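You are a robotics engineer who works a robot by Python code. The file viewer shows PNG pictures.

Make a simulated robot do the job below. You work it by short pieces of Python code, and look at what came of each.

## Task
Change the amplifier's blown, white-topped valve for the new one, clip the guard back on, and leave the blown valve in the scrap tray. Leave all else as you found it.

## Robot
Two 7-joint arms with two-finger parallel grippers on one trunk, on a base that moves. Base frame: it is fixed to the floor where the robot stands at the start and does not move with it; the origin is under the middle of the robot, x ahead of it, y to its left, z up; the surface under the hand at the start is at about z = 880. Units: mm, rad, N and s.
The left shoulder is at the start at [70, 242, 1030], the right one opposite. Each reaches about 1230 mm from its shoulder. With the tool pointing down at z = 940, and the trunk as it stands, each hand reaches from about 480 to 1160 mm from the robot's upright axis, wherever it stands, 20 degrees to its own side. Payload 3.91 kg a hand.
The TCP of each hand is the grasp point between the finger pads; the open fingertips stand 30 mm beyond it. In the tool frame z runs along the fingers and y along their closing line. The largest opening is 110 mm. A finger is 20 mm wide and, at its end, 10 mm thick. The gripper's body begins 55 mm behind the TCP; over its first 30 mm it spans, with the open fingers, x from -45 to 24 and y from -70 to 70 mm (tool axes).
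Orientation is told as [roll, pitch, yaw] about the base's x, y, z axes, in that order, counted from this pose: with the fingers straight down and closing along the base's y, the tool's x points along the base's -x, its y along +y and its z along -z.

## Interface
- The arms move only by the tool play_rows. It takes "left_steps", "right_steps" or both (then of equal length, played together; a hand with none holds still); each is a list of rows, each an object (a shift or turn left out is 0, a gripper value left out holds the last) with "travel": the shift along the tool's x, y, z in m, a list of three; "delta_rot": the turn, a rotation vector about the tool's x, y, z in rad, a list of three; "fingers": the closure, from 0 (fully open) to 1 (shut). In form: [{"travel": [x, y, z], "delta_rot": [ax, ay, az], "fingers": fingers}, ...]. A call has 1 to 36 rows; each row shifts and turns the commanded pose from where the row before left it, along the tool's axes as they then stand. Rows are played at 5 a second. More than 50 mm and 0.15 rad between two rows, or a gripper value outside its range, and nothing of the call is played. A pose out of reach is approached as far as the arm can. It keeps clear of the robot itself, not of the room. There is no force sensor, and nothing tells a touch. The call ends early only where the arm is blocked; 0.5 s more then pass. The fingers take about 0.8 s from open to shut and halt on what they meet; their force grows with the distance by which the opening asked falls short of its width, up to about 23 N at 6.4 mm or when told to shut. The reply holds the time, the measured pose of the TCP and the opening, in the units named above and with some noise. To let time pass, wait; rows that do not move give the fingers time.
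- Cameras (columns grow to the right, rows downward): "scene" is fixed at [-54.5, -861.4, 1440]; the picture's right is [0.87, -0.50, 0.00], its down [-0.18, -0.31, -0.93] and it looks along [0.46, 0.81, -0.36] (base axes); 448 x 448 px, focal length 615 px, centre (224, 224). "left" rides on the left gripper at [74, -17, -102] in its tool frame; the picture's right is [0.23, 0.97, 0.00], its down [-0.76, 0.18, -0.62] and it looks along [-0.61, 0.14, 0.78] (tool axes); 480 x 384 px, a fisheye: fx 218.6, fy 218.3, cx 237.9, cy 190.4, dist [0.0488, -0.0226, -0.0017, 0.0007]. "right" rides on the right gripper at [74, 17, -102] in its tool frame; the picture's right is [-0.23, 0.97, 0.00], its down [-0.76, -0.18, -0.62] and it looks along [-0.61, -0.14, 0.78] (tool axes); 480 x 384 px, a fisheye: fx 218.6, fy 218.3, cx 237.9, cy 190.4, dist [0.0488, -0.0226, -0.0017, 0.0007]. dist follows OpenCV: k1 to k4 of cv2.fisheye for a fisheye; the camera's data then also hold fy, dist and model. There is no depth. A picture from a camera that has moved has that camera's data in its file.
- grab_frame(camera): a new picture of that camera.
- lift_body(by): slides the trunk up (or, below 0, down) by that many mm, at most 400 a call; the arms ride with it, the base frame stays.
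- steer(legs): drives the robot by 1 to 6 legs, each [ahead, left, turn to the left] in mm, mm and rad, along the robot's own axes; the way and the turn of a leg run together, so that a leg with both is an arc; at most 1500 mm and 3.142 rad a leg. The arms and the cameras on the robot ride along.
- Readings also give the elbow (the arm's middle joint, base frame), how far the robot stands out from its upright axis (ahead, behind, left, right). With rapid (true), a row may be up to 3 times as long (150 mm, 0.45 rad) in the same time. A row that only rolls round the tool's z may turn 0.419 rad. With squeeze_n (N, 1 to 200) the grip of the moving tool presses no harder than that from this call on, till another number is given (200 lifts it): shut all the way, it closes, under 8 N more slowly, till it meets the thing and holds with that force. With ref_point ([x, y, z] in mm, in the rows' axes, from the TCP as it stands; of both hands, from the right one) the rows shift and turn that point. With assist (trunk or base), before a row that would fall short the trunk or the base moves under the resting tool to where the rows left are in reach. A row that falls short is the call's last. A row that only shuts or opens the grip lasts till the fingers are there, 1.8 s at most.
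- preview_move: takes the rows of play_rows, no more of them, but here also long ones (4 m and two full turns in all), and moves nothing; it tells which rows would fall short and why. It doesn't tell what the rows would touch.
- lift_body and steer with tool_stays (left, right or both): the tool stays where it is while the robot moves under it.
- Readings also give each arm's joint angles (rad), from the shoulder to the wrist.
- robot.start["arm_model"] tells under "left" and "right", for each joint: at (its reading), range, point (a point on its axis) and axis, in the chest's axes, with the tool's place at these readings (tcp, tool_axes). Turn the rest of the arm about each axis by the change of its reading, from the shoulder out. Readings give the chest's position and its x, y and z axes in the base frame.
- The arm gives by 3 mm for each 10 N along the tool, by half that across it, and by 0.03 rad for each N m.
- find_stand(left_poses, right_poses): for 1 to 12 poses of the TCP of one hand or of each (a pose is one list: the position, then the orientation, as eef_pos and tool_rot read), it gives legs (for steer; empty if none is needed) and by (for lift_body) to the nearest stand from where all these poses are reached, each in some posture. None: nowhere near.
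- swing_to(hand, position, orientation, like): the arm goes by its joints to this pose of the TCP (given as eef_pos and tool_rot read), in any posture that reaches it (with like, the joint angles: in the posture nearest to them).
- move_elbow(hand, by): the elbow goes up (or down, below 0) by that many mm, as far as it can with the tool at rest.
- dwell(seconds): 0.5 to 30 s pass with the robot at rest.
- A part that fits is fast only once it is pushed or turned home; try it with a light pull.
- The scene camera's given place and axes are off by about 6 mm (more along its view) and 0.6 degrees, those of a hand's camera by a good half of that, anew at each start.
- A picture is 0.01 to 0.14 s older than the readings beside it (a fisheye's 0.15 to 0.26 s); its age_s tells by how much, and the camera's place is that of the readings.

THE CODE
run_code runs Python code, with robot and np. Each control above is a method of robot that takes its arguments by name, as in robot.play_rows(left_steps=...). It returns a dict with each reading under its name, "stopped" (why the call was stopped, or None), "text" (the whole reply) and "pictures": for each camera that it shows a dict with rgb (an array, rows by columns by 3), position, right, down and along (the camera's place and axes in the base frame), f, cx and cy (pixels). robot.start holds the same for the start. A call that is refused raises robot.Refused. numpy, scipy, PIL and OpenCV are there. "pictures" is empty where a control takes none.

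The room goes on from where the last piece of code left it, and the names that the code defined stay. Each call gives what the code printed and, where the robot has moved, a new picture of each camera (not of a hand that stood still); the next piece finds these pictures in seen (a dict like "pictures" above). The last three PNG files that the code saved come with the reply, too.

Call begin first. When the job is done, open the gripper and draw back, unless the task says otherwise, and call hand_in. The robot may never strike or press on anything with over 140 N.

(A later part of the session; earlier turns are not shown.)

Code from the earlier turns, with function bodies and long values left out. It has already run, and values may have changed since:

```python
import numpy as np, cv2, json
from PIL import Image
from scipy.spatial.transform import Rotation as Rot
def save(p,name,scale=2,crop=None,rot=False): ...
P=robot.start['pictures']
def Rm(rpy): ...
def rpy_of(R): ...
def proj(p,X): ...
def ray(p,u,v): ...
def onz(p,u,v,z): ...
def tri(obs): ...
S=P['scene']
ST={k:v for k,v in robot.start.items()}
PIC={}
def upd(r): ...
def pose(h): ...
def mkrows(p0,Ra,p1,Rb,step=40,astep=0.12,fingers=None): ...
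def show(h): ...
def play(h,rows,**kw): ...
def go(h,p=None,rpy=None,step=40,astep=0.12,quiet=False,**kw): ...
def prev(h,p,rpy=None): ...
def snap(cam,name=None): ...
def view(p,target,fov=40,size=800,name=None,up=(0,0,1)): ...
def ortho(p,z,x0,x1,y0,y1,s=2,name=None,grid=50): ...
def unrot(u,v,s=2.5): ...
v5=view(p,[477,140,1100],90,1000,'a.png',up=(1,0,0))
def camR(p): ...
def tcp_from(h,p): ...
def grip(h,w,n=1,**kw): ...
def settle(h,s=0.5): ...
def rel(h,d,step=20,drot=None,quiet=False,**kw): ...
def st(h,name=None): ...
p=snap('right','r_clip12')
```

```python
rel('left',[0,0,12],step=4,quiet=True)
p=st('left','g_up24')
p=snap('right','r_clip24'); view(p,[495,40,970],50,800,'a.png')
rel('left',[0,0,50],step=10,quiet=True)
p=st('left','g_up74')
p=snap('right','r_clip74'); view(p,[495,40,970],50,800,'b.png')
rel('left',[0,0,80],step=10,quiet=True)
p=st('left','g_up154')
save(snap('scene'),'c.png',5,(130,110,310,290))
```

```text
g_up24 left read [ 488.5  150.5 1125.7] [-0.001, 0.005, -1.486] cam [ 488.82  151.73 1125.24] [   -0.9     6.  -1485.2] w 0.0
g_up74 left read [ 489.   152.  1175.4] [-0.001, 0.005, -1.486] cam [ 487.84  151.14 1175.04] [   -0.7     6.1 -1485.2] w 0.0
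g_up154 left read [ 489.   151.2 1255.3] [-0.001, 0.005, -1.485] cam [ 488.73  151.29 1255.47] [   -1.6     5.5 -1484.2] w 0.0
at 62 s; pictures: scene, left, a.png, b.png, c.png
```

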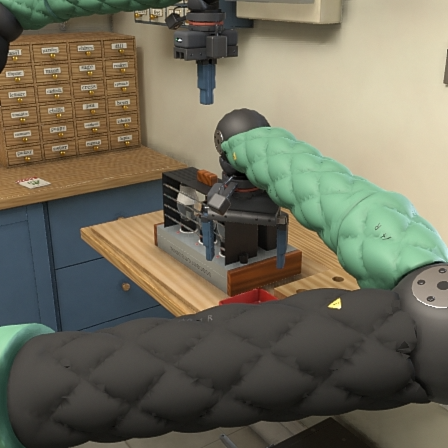

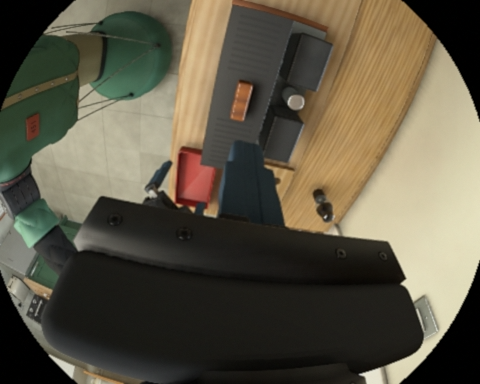

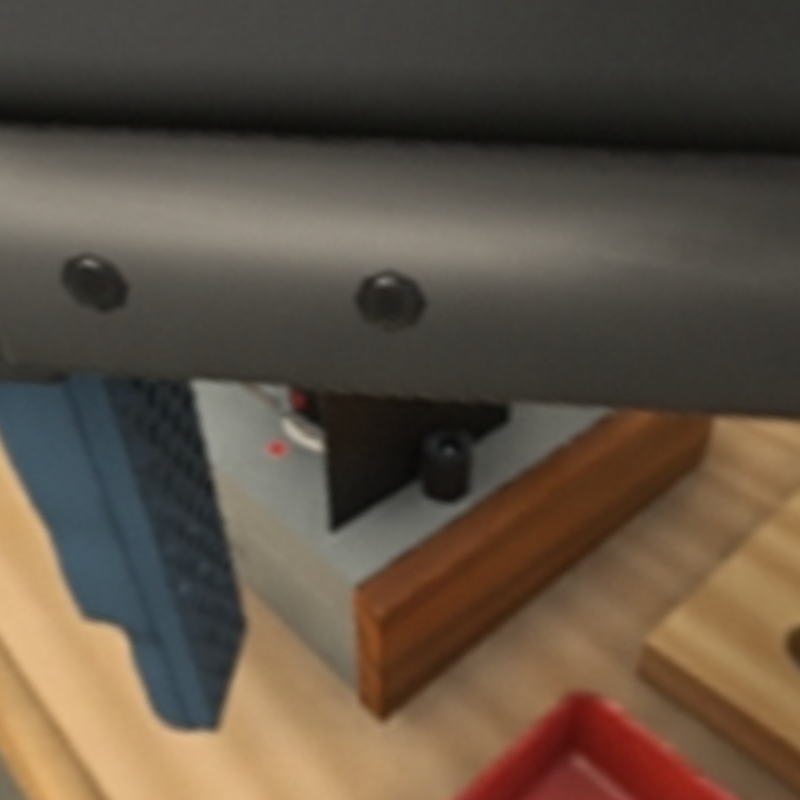

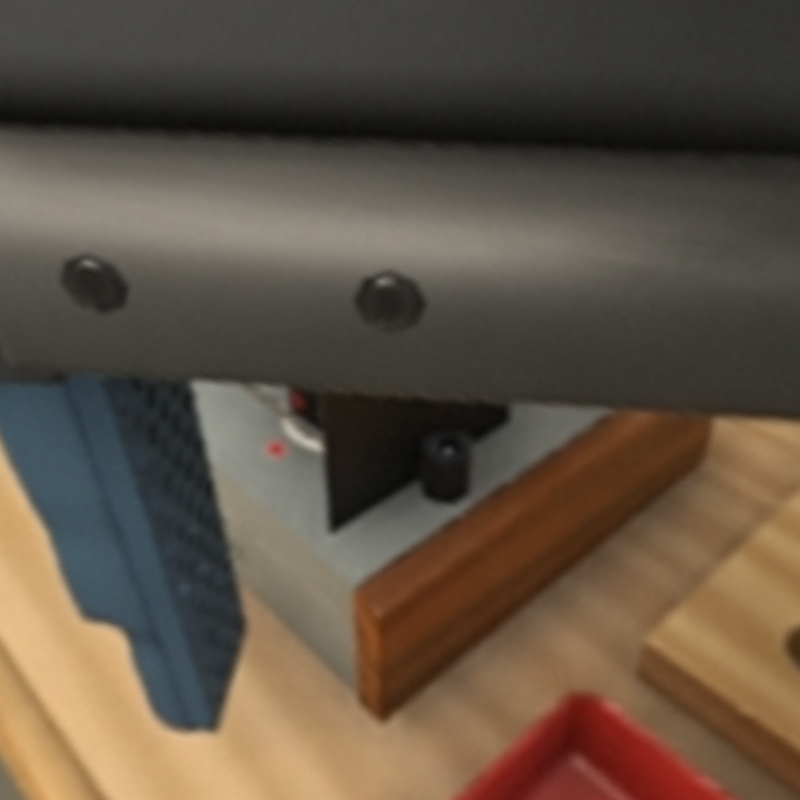

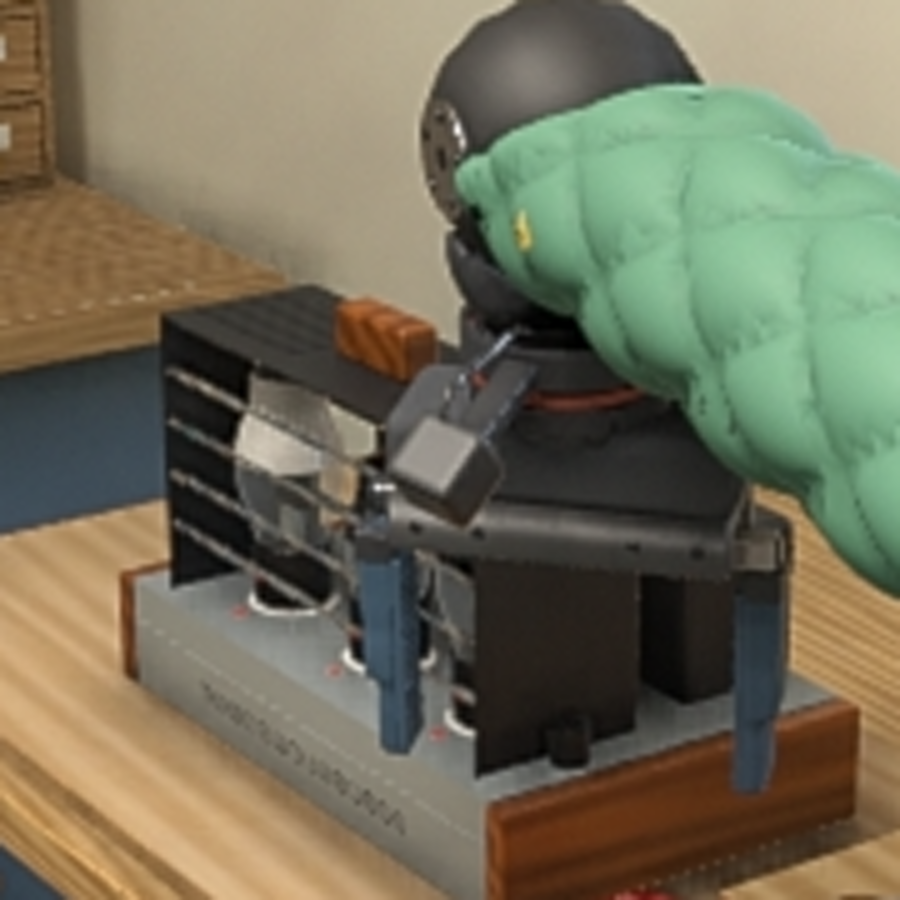

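```python
a=view(PIC['r_clip0'],[490,35,950],22,500)['rgb'];b=view(PIC['r_clip12'],[490,35,950],22,500)['rgb'];c=view(PIC['r_clip74'],[490,35,950],22,500)['rgb']
def gam(im,g=0.6): return (255*(im/255.)**g).astype(np.uint8)
Image.fromarray(gam(np.hstack([a,b,c]))).save('a.png')
s1=PIC['s_gseat']['rgb'][155:200,185:230]; s2=P['scene']['rgb'][155:200,185:230]
save(gam(np.hstack([s1,s2])),'b.png',14)
a=view(PIC['g_seat'],[488,154,1080],40,500)['rgb'];b=view(PIC['g_up12'],[488,154,1092],40,500)['rgb'];c=view(PIC['g_up24'],[488,154,1104],40,500)['rgb']
Image.fromarray(gam(np.hstack([a,b,c]))).save('c.png')
```

```text
at 62 s; pictures: a.png, b.png, c.png
```

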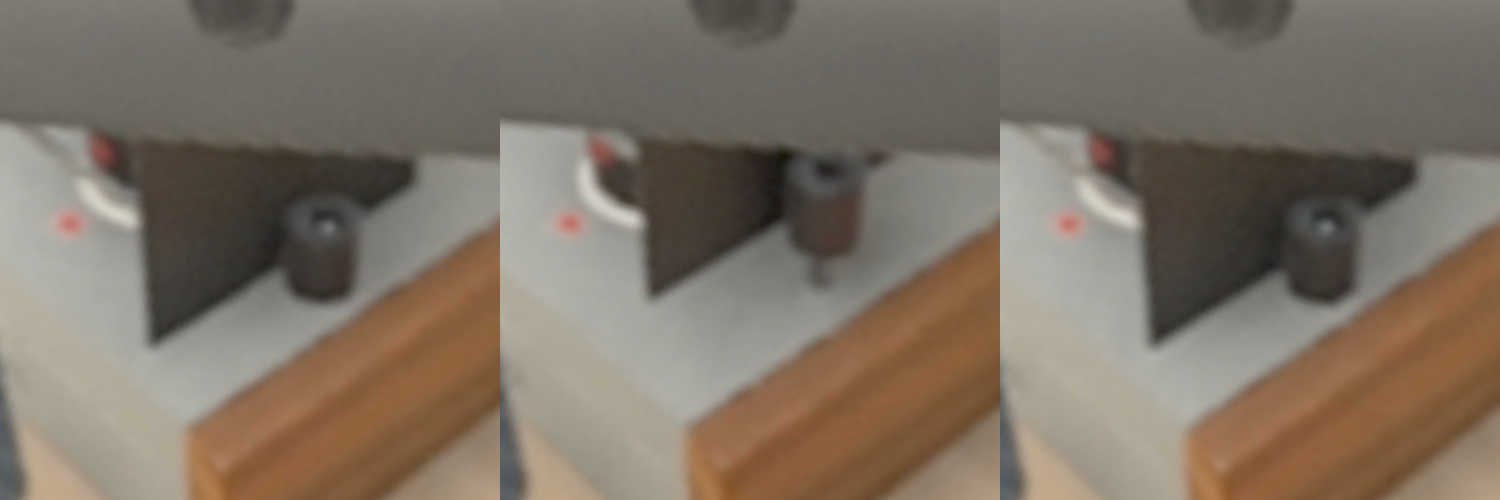

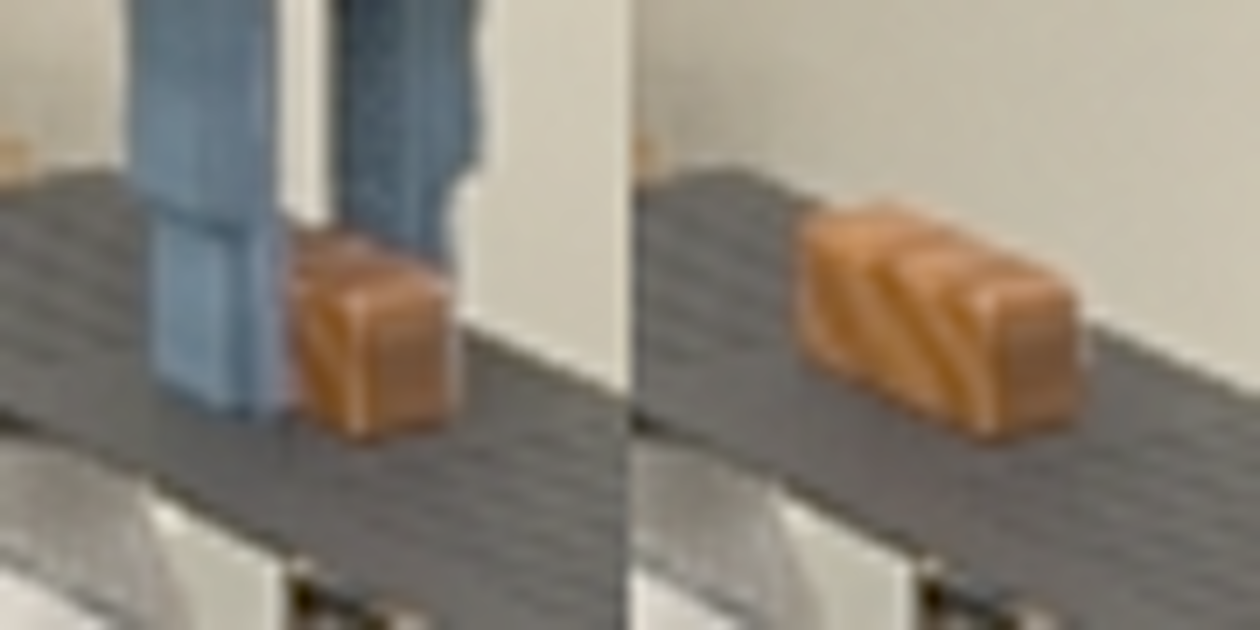

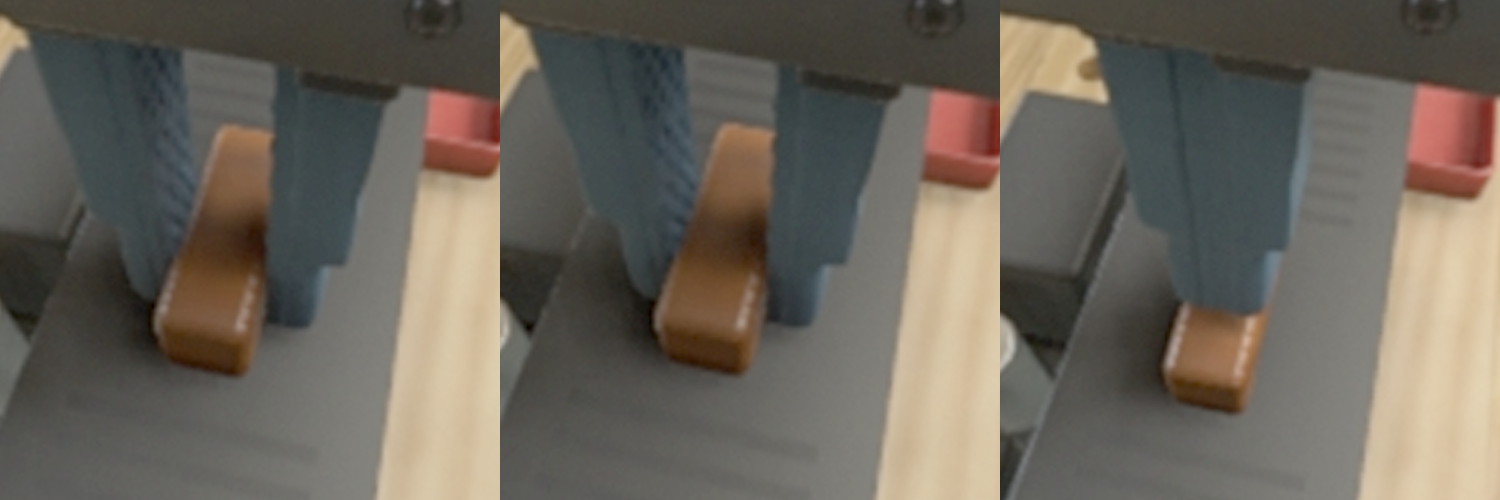

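```python
grip('left',40)
go('left',[488.3,152,1125],[0,0,-1.486],step=30)
p=st('left'); t,R=tcp_from('left',p); t=(t+pose('left')[0])/2
rel('left',np.array([488.3,152,1101.5])-t,step=8)
p=st('left')
grip('left',0)
p=st('left','g_seat3'); view(p,[488,154,1080],70,700,'a.png')
print(ST['text'])
```

```text
left [ 487.4  152.9 1123.6] [0.0, 0.001, -1.489] w 39.8 q [-0.735, 2.41, 1.129, 1.977, 2.175, -1.497, -0.405] elb [219.1, 578.9, 1335.6] t 64.3
 left read [ 487.6  152.8 1123.9] [0.0, 0.001, -1.489] cam [ 486.24  152.08 1125.84] [   -2.9     0.1 -1491.2] w 39.8
left [ 489.4  151.7 1101.4] [0.0, 0.001, -1.489] w 39.8 q [-0.75, 2.409, 1.11, 1.998, 2.152, -1.464, -0.398] elb [221.5, 579.6, 1330.0] t 65.7
 left read [ 489.5  151.7 1101.6] [0.0, 0.001, -1.489] cam [ 489.17  151.37 1102.7 ] [   -1.8    -0.4 -1489.6] w 39.8
g_seat3 left read [ 487.7  151.  1101.8] [0.0, 0.001, -1.489] cam [ 487.84  151.26 1102.41] [   -2.3     2.1 -1487.7] w 17.7
clock: 67.5
left_eef_pos: [487.7, 151.0, 1101.8]
left_tool_rot: [0.0, 0.001, -1.489]
left_gripper_width: 17.7
left_joint angles: [-0.75, 2.41, 1.11, 1.998, 2.152, -1.463, -0.396]
left_elbow: [222.8, 577.2, 1325.4]
right_eef_pos: [439.2, -74.1, 1029.7]
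right_tool_rot: [0.001, -0.102, 0.796]
right_gripper_width: 110.1
right_joint angles: [1.901, 0.731, -1.52, 2.164, -1.285, 1.574, -2.485]
right_elbow: [329.0, -573.8, 1167.9]
trunk travel left (down, up): [-475.0, 465.0]
robot x, y, heading: [-147.9, 0.8, 0.005]
stands out: [696.0, 270.0, 672.0, 656.0]
chest position: [-140.6, 0.3, 1029.0]
chest axes: [[1.0, 0.0017, -0.008], [-0.0017, 1.0, -0.0002], [0.008, 0.0003, 1.0]]
at 68 s; pictures: scene, left, a.png
```

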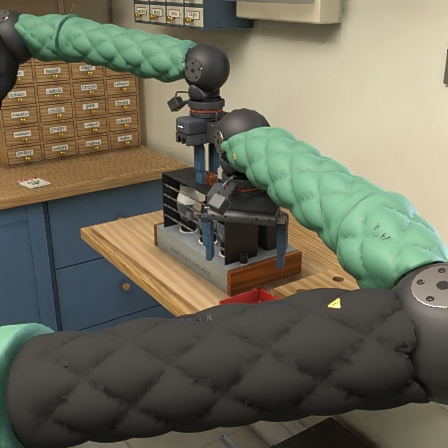

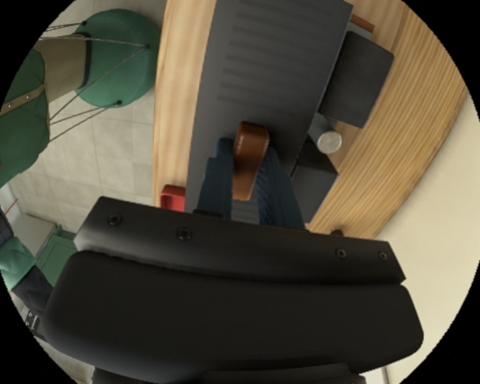

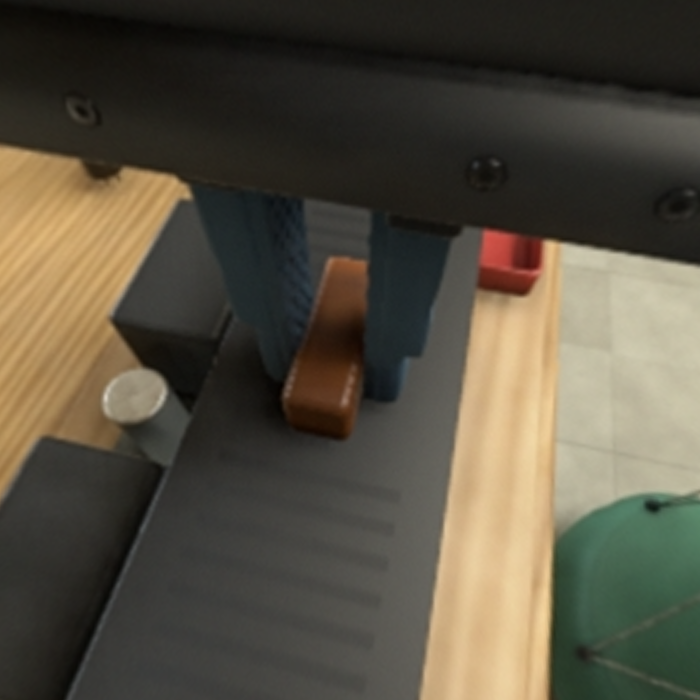

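```python
ims=[];ims2=[]
for i in range(7):
    play('left',[{'travel':[0,0,-0.002],'fingers':1.0}]*2)
    p=st('left','gu%d'%i); q=snap('right','rgu%d'%i)
    ims.append(gam(view(q,[490,35,955],22,350)['rgb'])); ims2.append(gam(view(p,pose('left')[0]+[0,2,-22],40,350)['rgb']))
    if ST['left_gripper_width']<15: break
while len(ims)<8: ims.append(ims[0]*0); ims2.append(ims[0]*0)
Image.fromarray(np.vstack([np.hstack(ims[:4]),np.hstack(ims[4:])])).save('a.png')
Image.fromarray(np.vstack([np.hstack(ims2[:4]),np.hstack(ims2[4:])])).save('b.png')
```

```text
gu0 left read [ 489.3  151.9 1105.7] [-0.006, -0.001, -1.487] cam [ 488.29  150.21 1106.48] [   -6.9     0.  -1487.6] w 17.7
gu1 left read [ 489.5  152.3 1109.3] [-0.004, 0.001, -1.489] cam [ 489.6   152.09 1109.75] [   -2.7     0.1 -1490.5] w 17.7
gu2 left read [ 488.6  151.2 1113.3] [-0.004, 0.001, -1.489] cam [ 488.56  150.72 1113.38] [   -4.1    -0.7 -1489.3] w 17.7
gu3 left read [ 488.5  151.8 1118.3] [-0.004, 0.001, -1.489] cam [ 488.39  151.64 1117.54] [   -3.9     1.3 -1488.9] w 17.7
gu4 left read [ 489.9  151.4 1121.6] [-0.004, -0.001, -1.49] cam [ 488.3   151.   1122.16] [   -2.3     0.  -1489.7] w 17.7
gu5 left read [ 489.4  151.1 1125.4] [-0.004, -0.001, -1.49] cam [ 488.19  150.26 1126.25] [   -4.1     1.1 -1491.3] w 17.7
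gu6 left read [ 490.9  153.2 1130.3] [-0.004, -0.001, -1.49] cam [ 489.74  152.09 1130.13] [   -4.1    -0.1 -1489.4] w 17.7
at 76 s; pictures: scene, left, a.png, b.png
```

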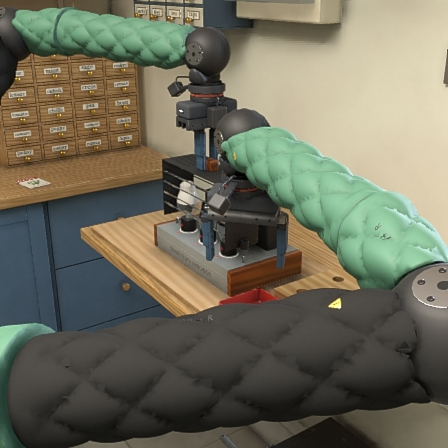

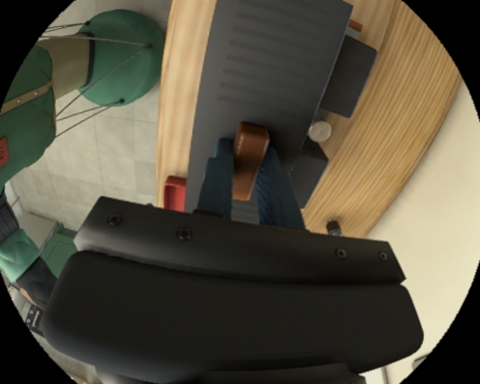

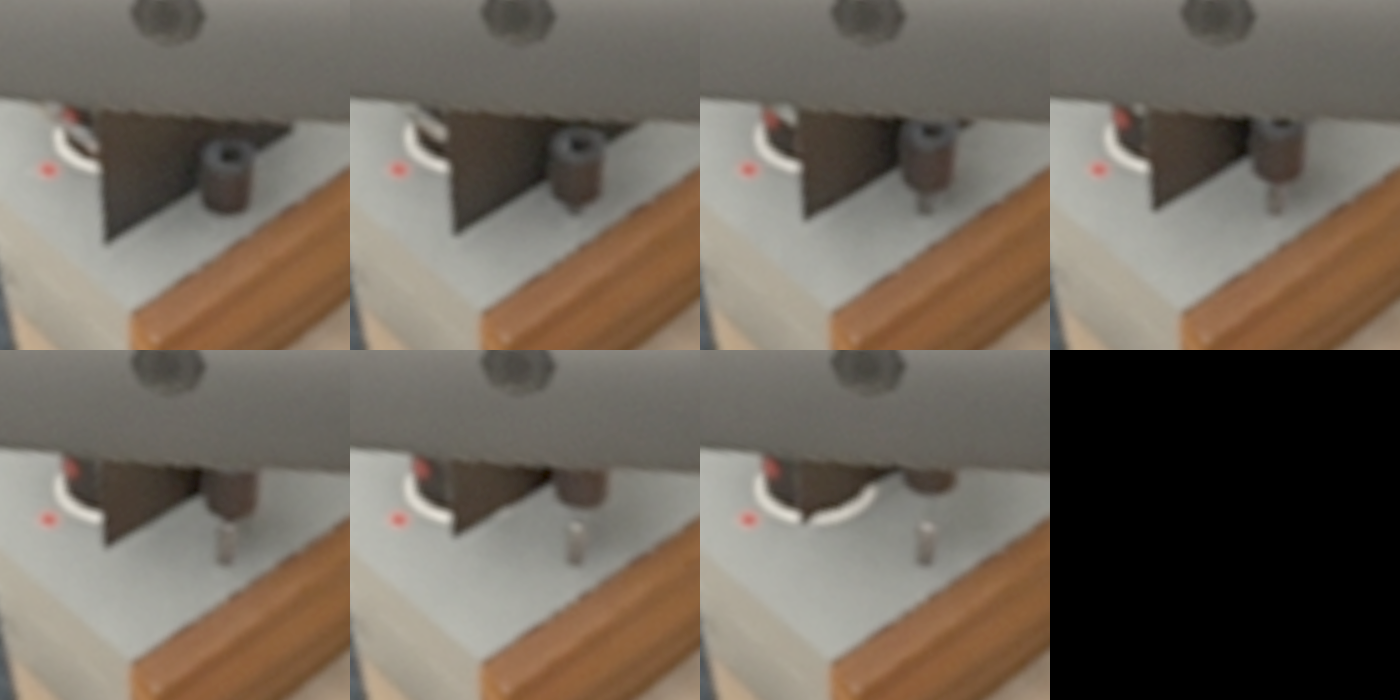

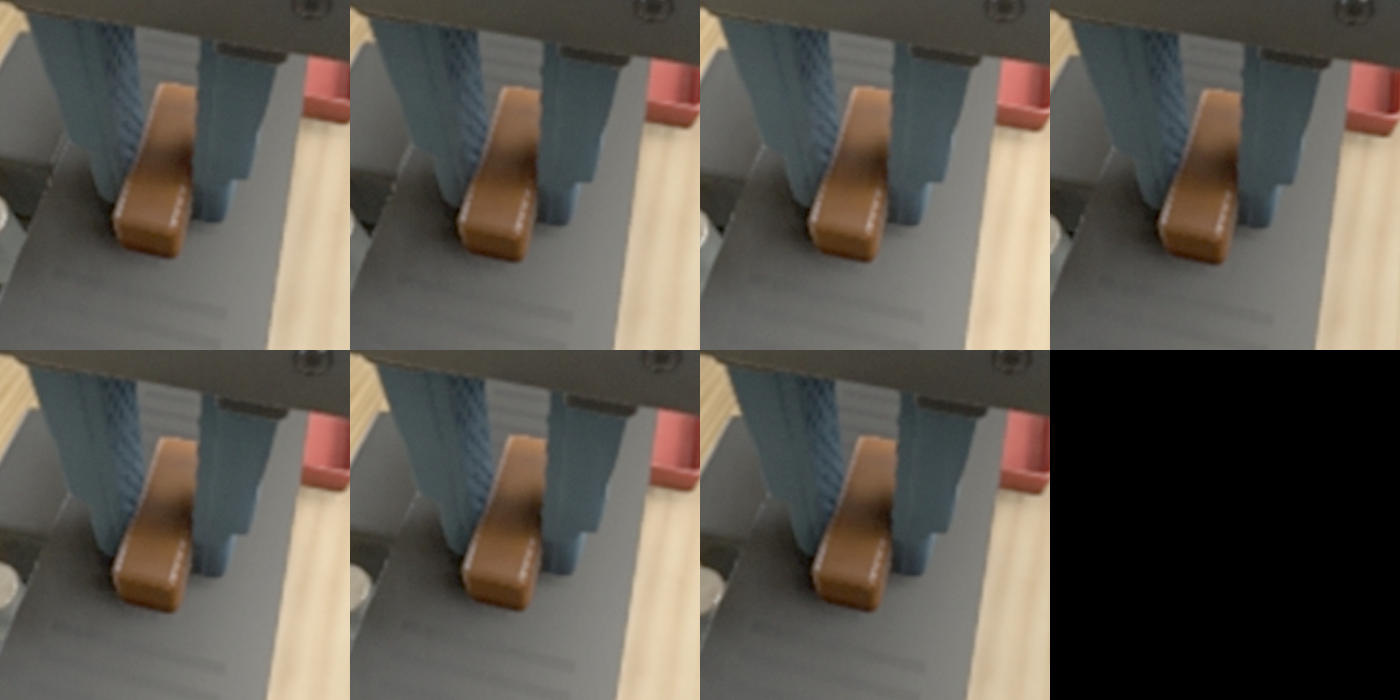

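```python
for i in range(4):
    play('left',[{'travel':[0,0,-0.005],'fingers':1.0}]*6)
    p=st('left','gv%d'%i)
    if ST['left_gripper_width']<15: break
save(snap('scene'),'c.png',5,(130,90,310,290))
```

```text
gv0 left read [ 489.   151.5 1159.7] [-0.004, -0.001, -1.49] cam [ 488.69  152.48 1161.98] [   -3.3     0.9 -1489.8] w 17.7
gv1 left read [ 489.4  151.6 1190. ] [-0.004, -0.001, -1.49] cam [ 488.76  152.51 1190.07] [   -3.6    -0.5 -1491.2] w 17.7
gv2 left read [ 489.4  152.1 1220.6] [-0.004, -0.001, -1.49] cam [ 488.41  153.62 1220.08] [   -3.      0.9 -1488.5] w 17.7
gv3 left read [ 488.4  151.  1251.2] [-0.004, -0.001, -1.49] cam [ 488.93  151.96 1251.15] [   -3.6    -0.2 -1490.2] w 17.7
at 85 s; pictures: scene, left, c.png
```

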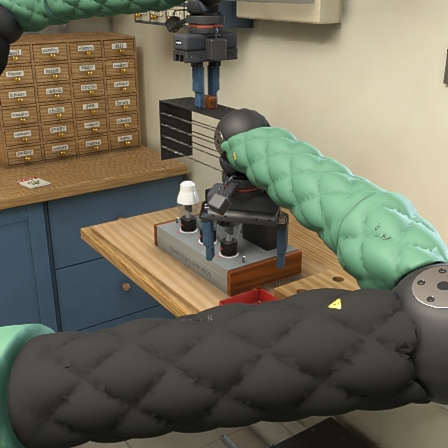

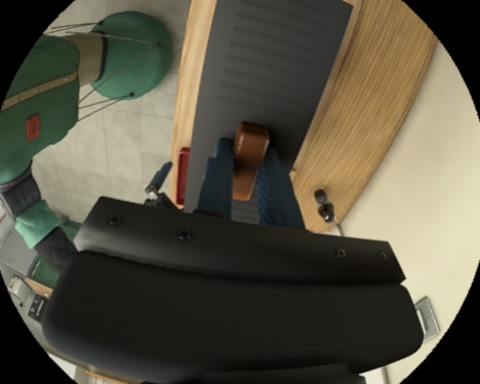

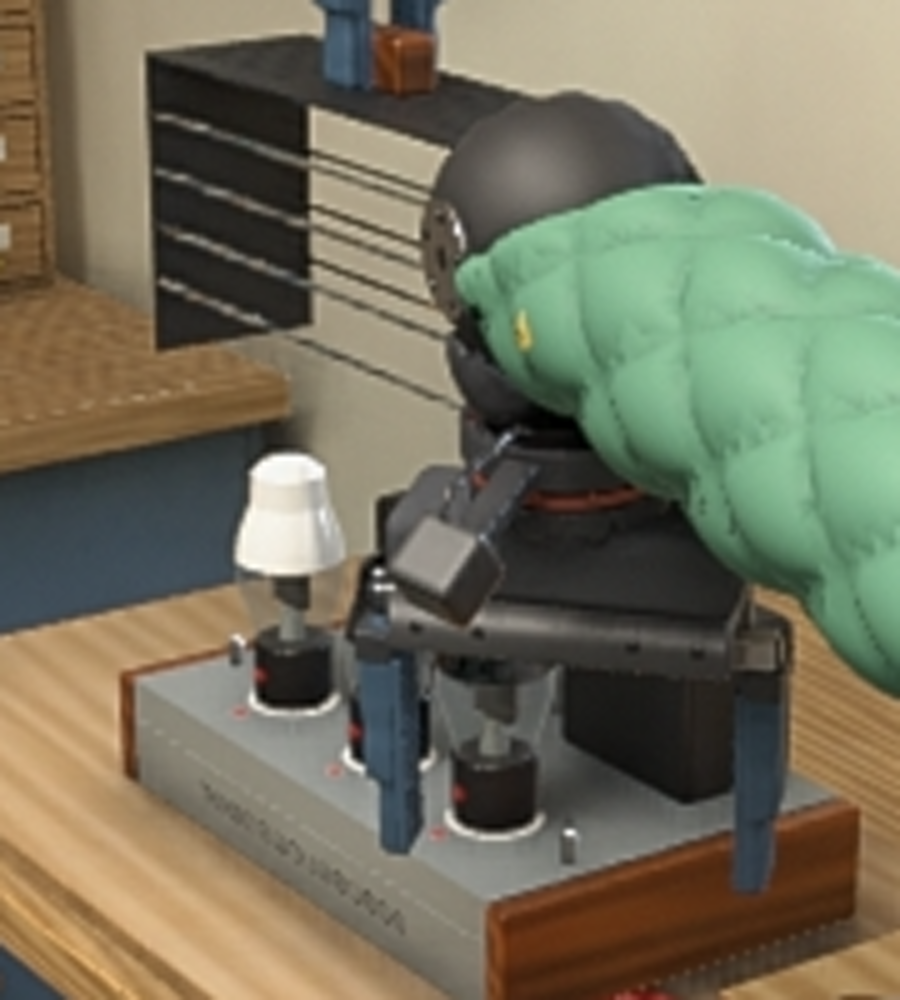

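```python
l1,l2,l6=PIC['l1'],PIC['l2'],PIC['l6']
print('table near-left',tri([(l1,*unrot(636,633,2)),(l2,*unrot(552,496,2)),(v5,106,742)]))
print('board near-left',tri([(l1,*unrot(635,596,2)),(l2,*unrot(523,482,2)),(v5,132,722)]))
print('board far-left',tri([(l1,*unrot(371,488,2)),(l2,*unrot(310,668,2)),(l6,365,28)]))
print('table far-left',tri([(l1,*unrot(217,437,2)),(l6,443,67),(S,264,187.3)]))
ortho(l6,862,300,950,100,600,1.5,'a.png');
ortho(PIC['gv3'],862,500,1000,-300,500,1.3,'b.png');
```

```text
table near-left (array([330.93, 514.1 , 875.7 ]), [array([-0.6,  1.2]), array([-2.8,  0.5]), array([ 4.2, -6.9])])
board near-left (array([349.35, 482.33, 888.18]), [array([-0.6,  1. ]), array([-2.5,  0.4]), array([ 3.7, -6.4])])
board far-left (array([649.38, 511.31, 902.16]), [array([-0.2,  1.5]), array([-1.8, -1.1]), array([-0. ,  0.4])])
table far-left (array([885.72, 564.86, 888.86]), [array([0.8, 1.8]), array([1.9, 1.2]), array([-2.3,  2.6])])
at 85 s; pictures: a.png, b.png
```

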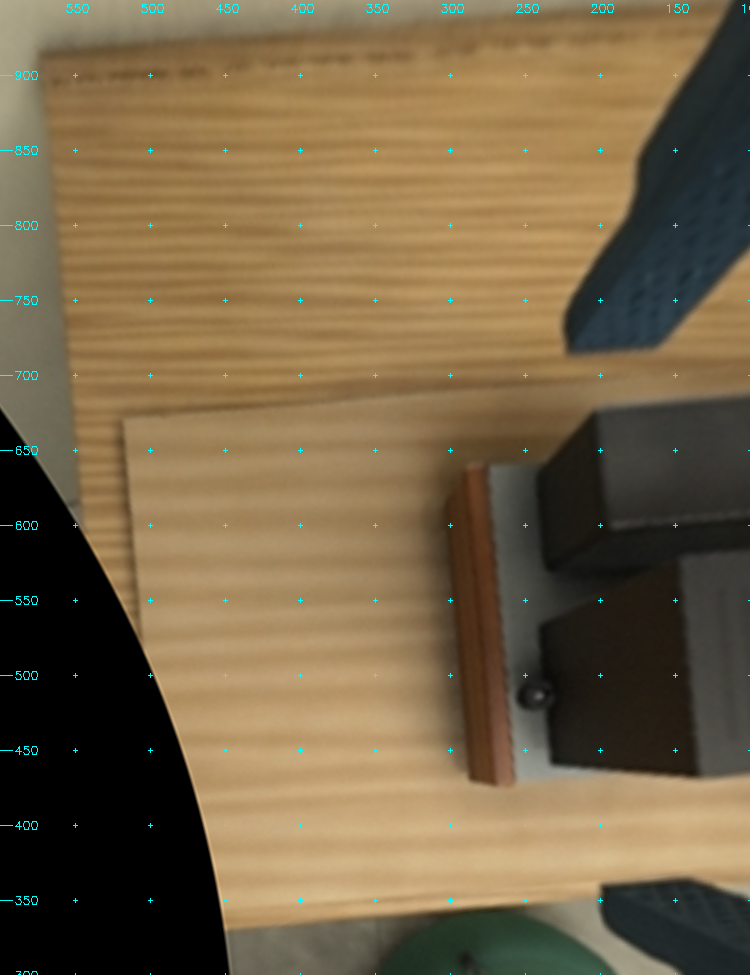

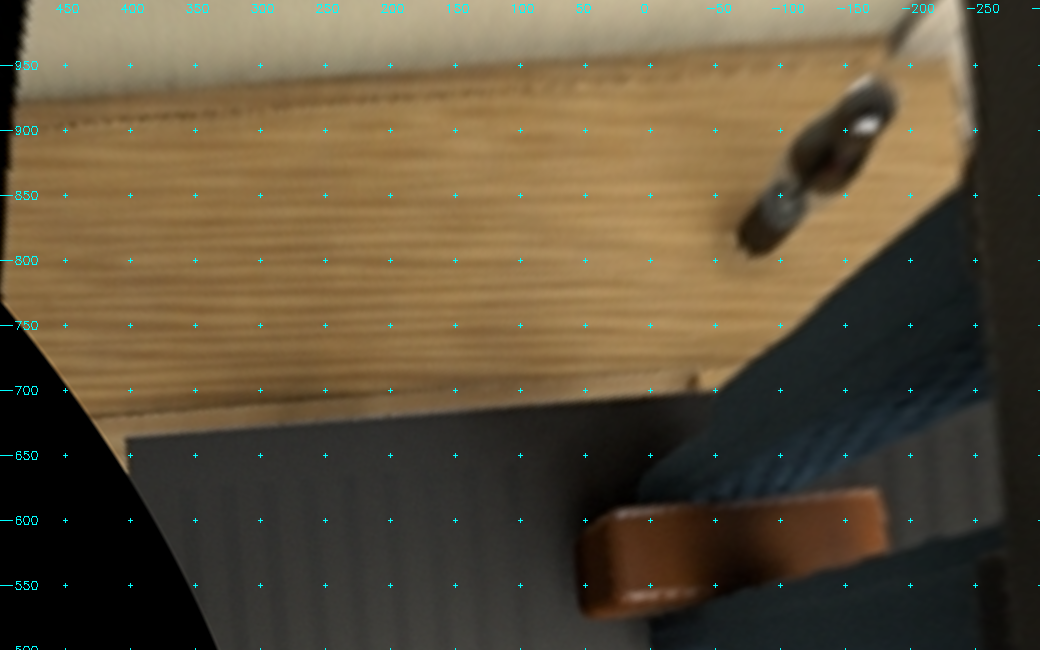

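```python
def gos(h,p=None,rpy=None,vmax=20,wmax=0.08,fingers=None,quiet=False,**kw):
    # smooth move (cosine profile)
    p0,Ra=pose(h)
    p1=p0 if p is None else np.array(p,float)
    Rb=Ra if rpy is None else (rpy if np.shape(rpy)==(3,3) else Rm(rpy))
    rv=Rot.from_matrix(Ra.T@Rb).as_rotvec()
    n=max(2,int(np.ceil(1.5*max(np.linalg.norm(p1-p0)/vmax,np.linalg.norm(rv)/wmax))))
    s=np.linspace(0,1,n+1); s=3*s**2-2*s**3
    rows=[]
    for i in range(n):
        Rc=Ra@Rot.from_rotvec(rv*s[i]).as_matrix(); ds=s[i+1]-s[i]
        row={'travel':[float(a) for a in Rc.T@(p1-p0)*ds/1000],'delta_rot':[float(a) for a in rv*ds]}
        if fingers is not None: row['fingers']=fingers
        rows.append(row)
    r=play(h,rows,**kw)
    if not quiet: show(h)
    return r
prev('left',[780,310,1250]); prev('left',[780,310,1030])
gos('left',[780,310,1245],fingers=1.0)
assert ST['left_gripper_width']>15
gos('left',[780,310,1065],fingers=1.0)
p=st('left','gp0')
save(snap('scene'),'c.png',5,(170,110,350,290))
```

```text
left hand would fall short: row 6 (row 6: joint 2 at its end (1 is at the shoulder); short by 36.0 mm and 0.0 rad; another posture of the arm reaches the last pose; with assist the robot looks for a place from which the rows are in reach)
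every row is in reach
left [ 752.9  297.2 1245.6] [0.005, -0.006, -1.489] w 17.7 q [-1.115, 2.541, 1.599, 1.133, 1.801, -1.969, -0.906] elb [341.9, 518.5, 1237.6] t 90.6
left [ 778.3  309.6 1065.9] [0.005, -0.006, -1.489] w 17.7 q [-1.042, 2.503, 1.115, 1.276, 2.0, -1.569, -0.948] elb [321.3, 538.9, 1246.4] t 94.4
gp0 left read [ 778.4  309.6 1065.8] [0.005, -0.006, -1.489] cam [ 778.46  310.13 1066.7 ] [    3.     -4.7 -1491.4] w 17.7
at 95 s; pictures: scene, left, c.png
```

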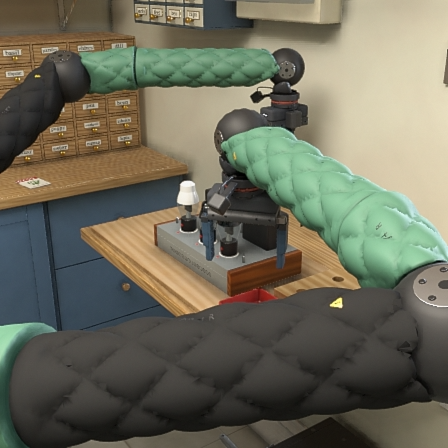

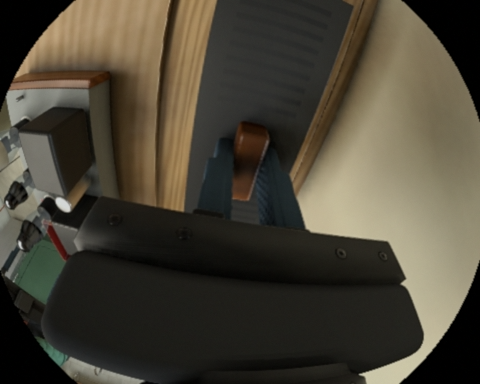

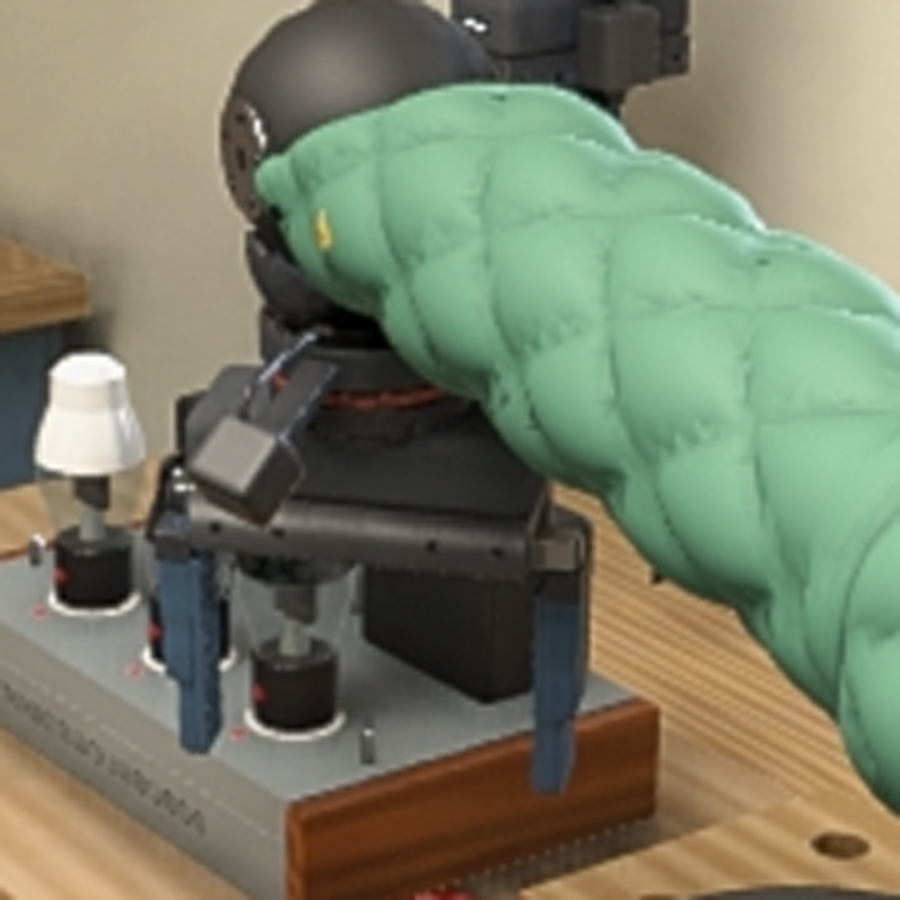

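```python
def est(h,name=None,quiet=True):
    settle(h); p=snap(h,name); t,R=tcp_from(h,p); t2,R2=pose(h)
    p['tcp']=(t2,R2); p['w']=ST[h+'_gripper_width']
    tm=(t+t2)/2; Rm_=R2@Rot.from_rotvec(Rot.from_matrix(R2.T@R).as_rotvec()/2).as_matrix()
    if not quiet: print(name or '',h,tm,np.round(rpy_of(Rm_)*1000,1),'w',p['w'])
    return tm,Rm_,p
go('left',[778,310,1052],[-0.003,0.001,-1.489],step=5)
t0,_,_=est('left',quiet=False); zc=t0[2]
for i in range(14):
    play('left',[{'travel':[0,0,0.0015],'fingers':1.0}]*2); zc-=3
    t,R,p=est('left','gd%d'%i); print(round(zc,1),t,np.round(rpy_of(R)*1000,1),p['w'])
    if t[2]-zc>2.2: break
```

```text
left [ 778.7  310.5 1052.3] [-0.007, 0.0, -1.488] w 17.7 q [-1.052, 2.503, 1.108, 1.283, 1.998, -1.56, -0.946] elb [320.9, 540.6, 1238.6] t 95.9
 left [ 778.62  310.48 1052.16] [   -6.2    -0.  -1489.2] w 17.7
1049.2 [ 778.92  310.29 1049.19] [   -6.1    -0.5 -1488.7] 17.7
1046.2 [ 777.49  310.64 1045.15] [   -6.      0.1 -1489.2] 17.7
1043.2 [ 776.84  310.54 1042.85] [   -5.9     0.1 -1489.2] 17.7
1040.2 [ 777.41  310.46 1040.41] [   -5.9    -0.7 -1489. ] 17.7
1037.2 [ 778.08  311.04 1036.75] [   -6.1    -0.6 -1488.6] 17.7
1034.2 [ 777.93  311.01 1035.85] [   -2.      0.5 -1489.7] 17.7
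1031.2 [ 777.75  311.02 1035.8 ] [   -1.8     0.6 -1489.6] 17.7
at 105 s; pictures: scene, left
```

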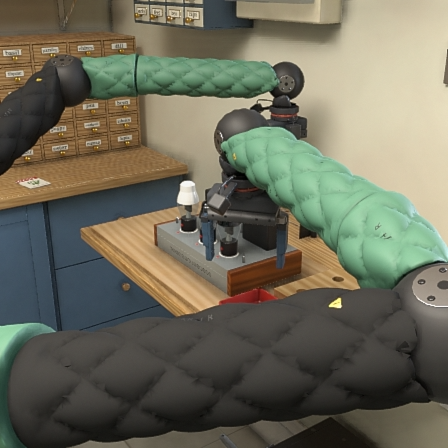

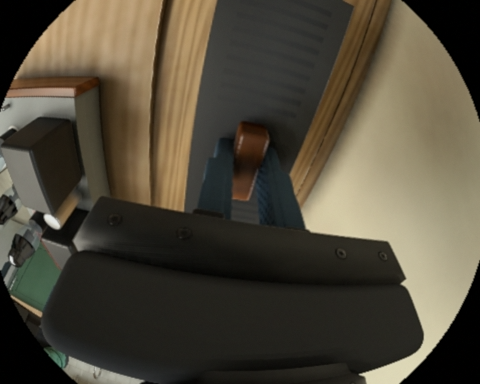

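```python
play('left',[{'travel':[0,0,-0.002],'fingers':1.0}]*2)
t,R,p=est('left','g_down',quiet=False)
grip('left',45)
t,R,p=est('left','g_rel',quiet=False); GPARK=(t.copy(),R.copy())
rel('left',[0,0,110],step=15)
t,R,p=est('left','g_rel_up',quiet=False)
```

```text
g_down left [ 778.08  311.02 1035.93] [   -4.      1.6 -1488.6] w 17.7
g_rel left [ 777.79  310.54 1034.52] [   -6.4     1.1 -1489.2] w 44.7
left [ 779.2  310.1 1144.7] [-0.007, 0.0, -1.488] w 44.7 q [-0.981, 2.548, 1.127, 1.178, 2.044, -1.674, -0.99] elb [315.4, 517.6, 1273.3] t 109.2
g_rel_up left [ 778.48  310.54 1144.47] [   -6.7     0.4 -1488.2] w 44.7
at 110 s; pictures: scene, left
```

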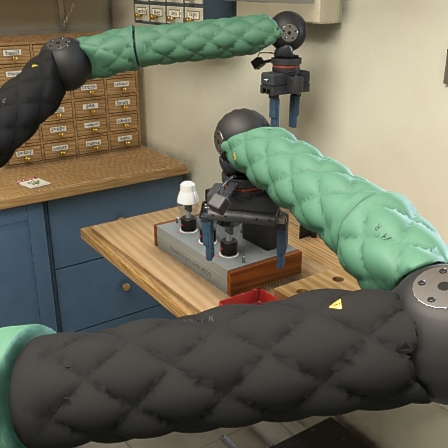

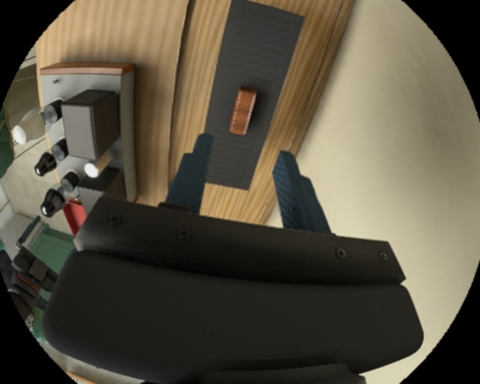

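```python
grip('left',110)
gos('left',[600,430,1180],vmax=40)
prev('left',[468,345,1020],[0,-0.85,-1.488])
gos('left',[462,420,1100],[0,-0.85,-1.488],vmax=40,wmax=0.14)
gos('left',[468,345,1015],[0,-0.85,-1.488],vmax=30)
t,R,p=est('left','lo1',quiet=False); vo=view(p,[478,228,990],45,1000,'a.png')
```

```text
left [ 601.   427.  1180.5] [-0.007, -0.003, -1.488] w 109.9 q [-0.726, 2.197, 1.044, 1.606, 2.037, -1.745, -0.918] elb [162.5, 662.7, 1275.0] t 112.7
every row is in reach
left [ 462.   423.2 1100.9] [-0.006, -0.843, -1.478] w 109.9 q [-0.798, 1.712, 1.133, 1.958, 2.466, -1.323, -0.946] elb [7.0, 771.0, 1095.1] t 115.1
left [ 466.7  344.2 1013.6] [0.006, -0.847, -1.495] w 109.9 q [-0.874, 1.768, 1.038, 2.082, 2.414, -1.08, -0.967] elb [38.1, 766.1, 1107.7] t 116.7
lo1 left [ 466.75  343.96 1014.05] [    5.   -846.5 -1494.8] w 109.9
at 117 s; pictures: scene, left, a.png
```

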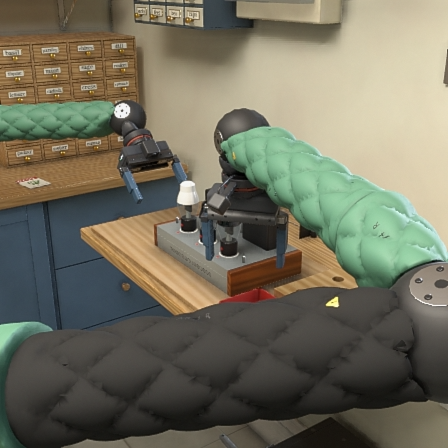

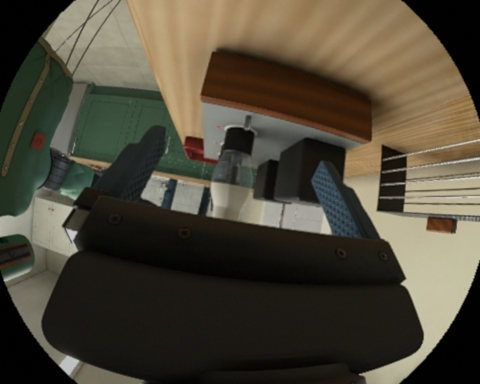

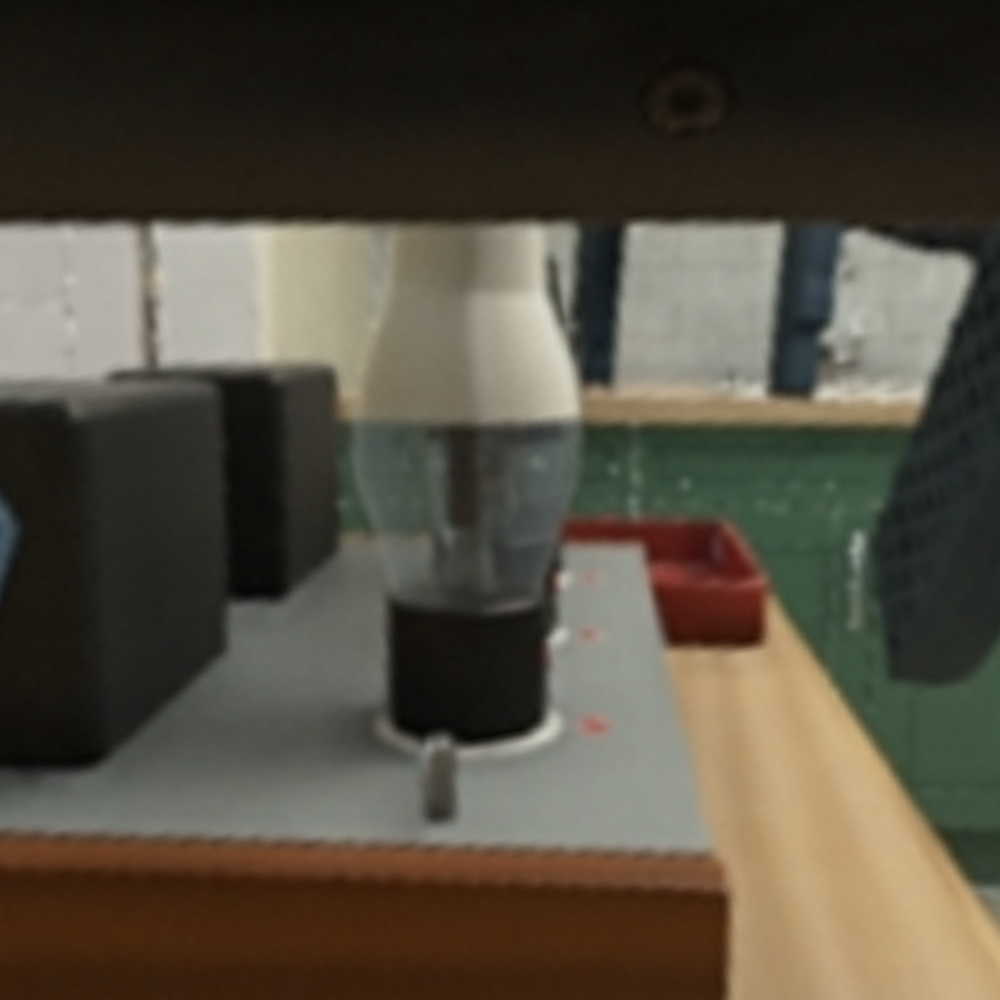

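```python
gos('right',[440,-73,1170],[0,-0.1,0.8],vmax=40)
poses=[([470,40,1150],[0,0.1,0.8]),([500,60,1150],[0,0.25,0.08]),([400,120,1140],[0,-0.1,0.08]),([480,130,1150],[0,0.1,-0.9]),([440,215,1140],[0,0,0.083])]
ims=[]
for i,(pp,rr) in enumerate(poses):
    gos('right',pp,rr,vmax=45,wmax=0.14,quiet=True)
    t,R,p=est('right','rc%d'%i,quiet=False)
    ims.append(cv2.resize(p['rgb'][::-1,::-1][130:],None,fx=1.5,fy=1.5,interpolation=cv2.INTER_CUBIC))
ims.append(ims[0]*0)
Image.fromarray(np.vstack([np.hstack(ims[0:2]),np.hstack(ims[2:4]),np.hstack(ims[4:6])])).save('a.png')
view(p,[478,200,980],60,1000,'b.png');
```

```text
right [ 439.2  -71.7 1170.3] [0.0, -0.101, 0.805] w 110.1 q [2.033, 0.695, -1.414, 2.019, -1.105, 1.719, -2.539] elb [310.9, -560.9, 1231.6] t 119.5
rc0 right [ 470.09   40.52 1148.4 ] [ -5.2 105.8 798.2] w 110.1
rc1 right [ 500.22   59.37 1150.31] [  1.5 251.9  79.6] w 110.1
rc2 right [ 398.73  120.09 1140.04] [  -1.3 -101.3   78.8] w 110.1
rc3 right [ 481.17  131.03 1148.96] [  -6.3  103.2 -895.4] w 110.1
rc4 right [ 441.61  213.98 1141.08] [-1.3 -3.  79. ] w 110.1
at 131 s; pictures: scene, right, a.png, b.png
```

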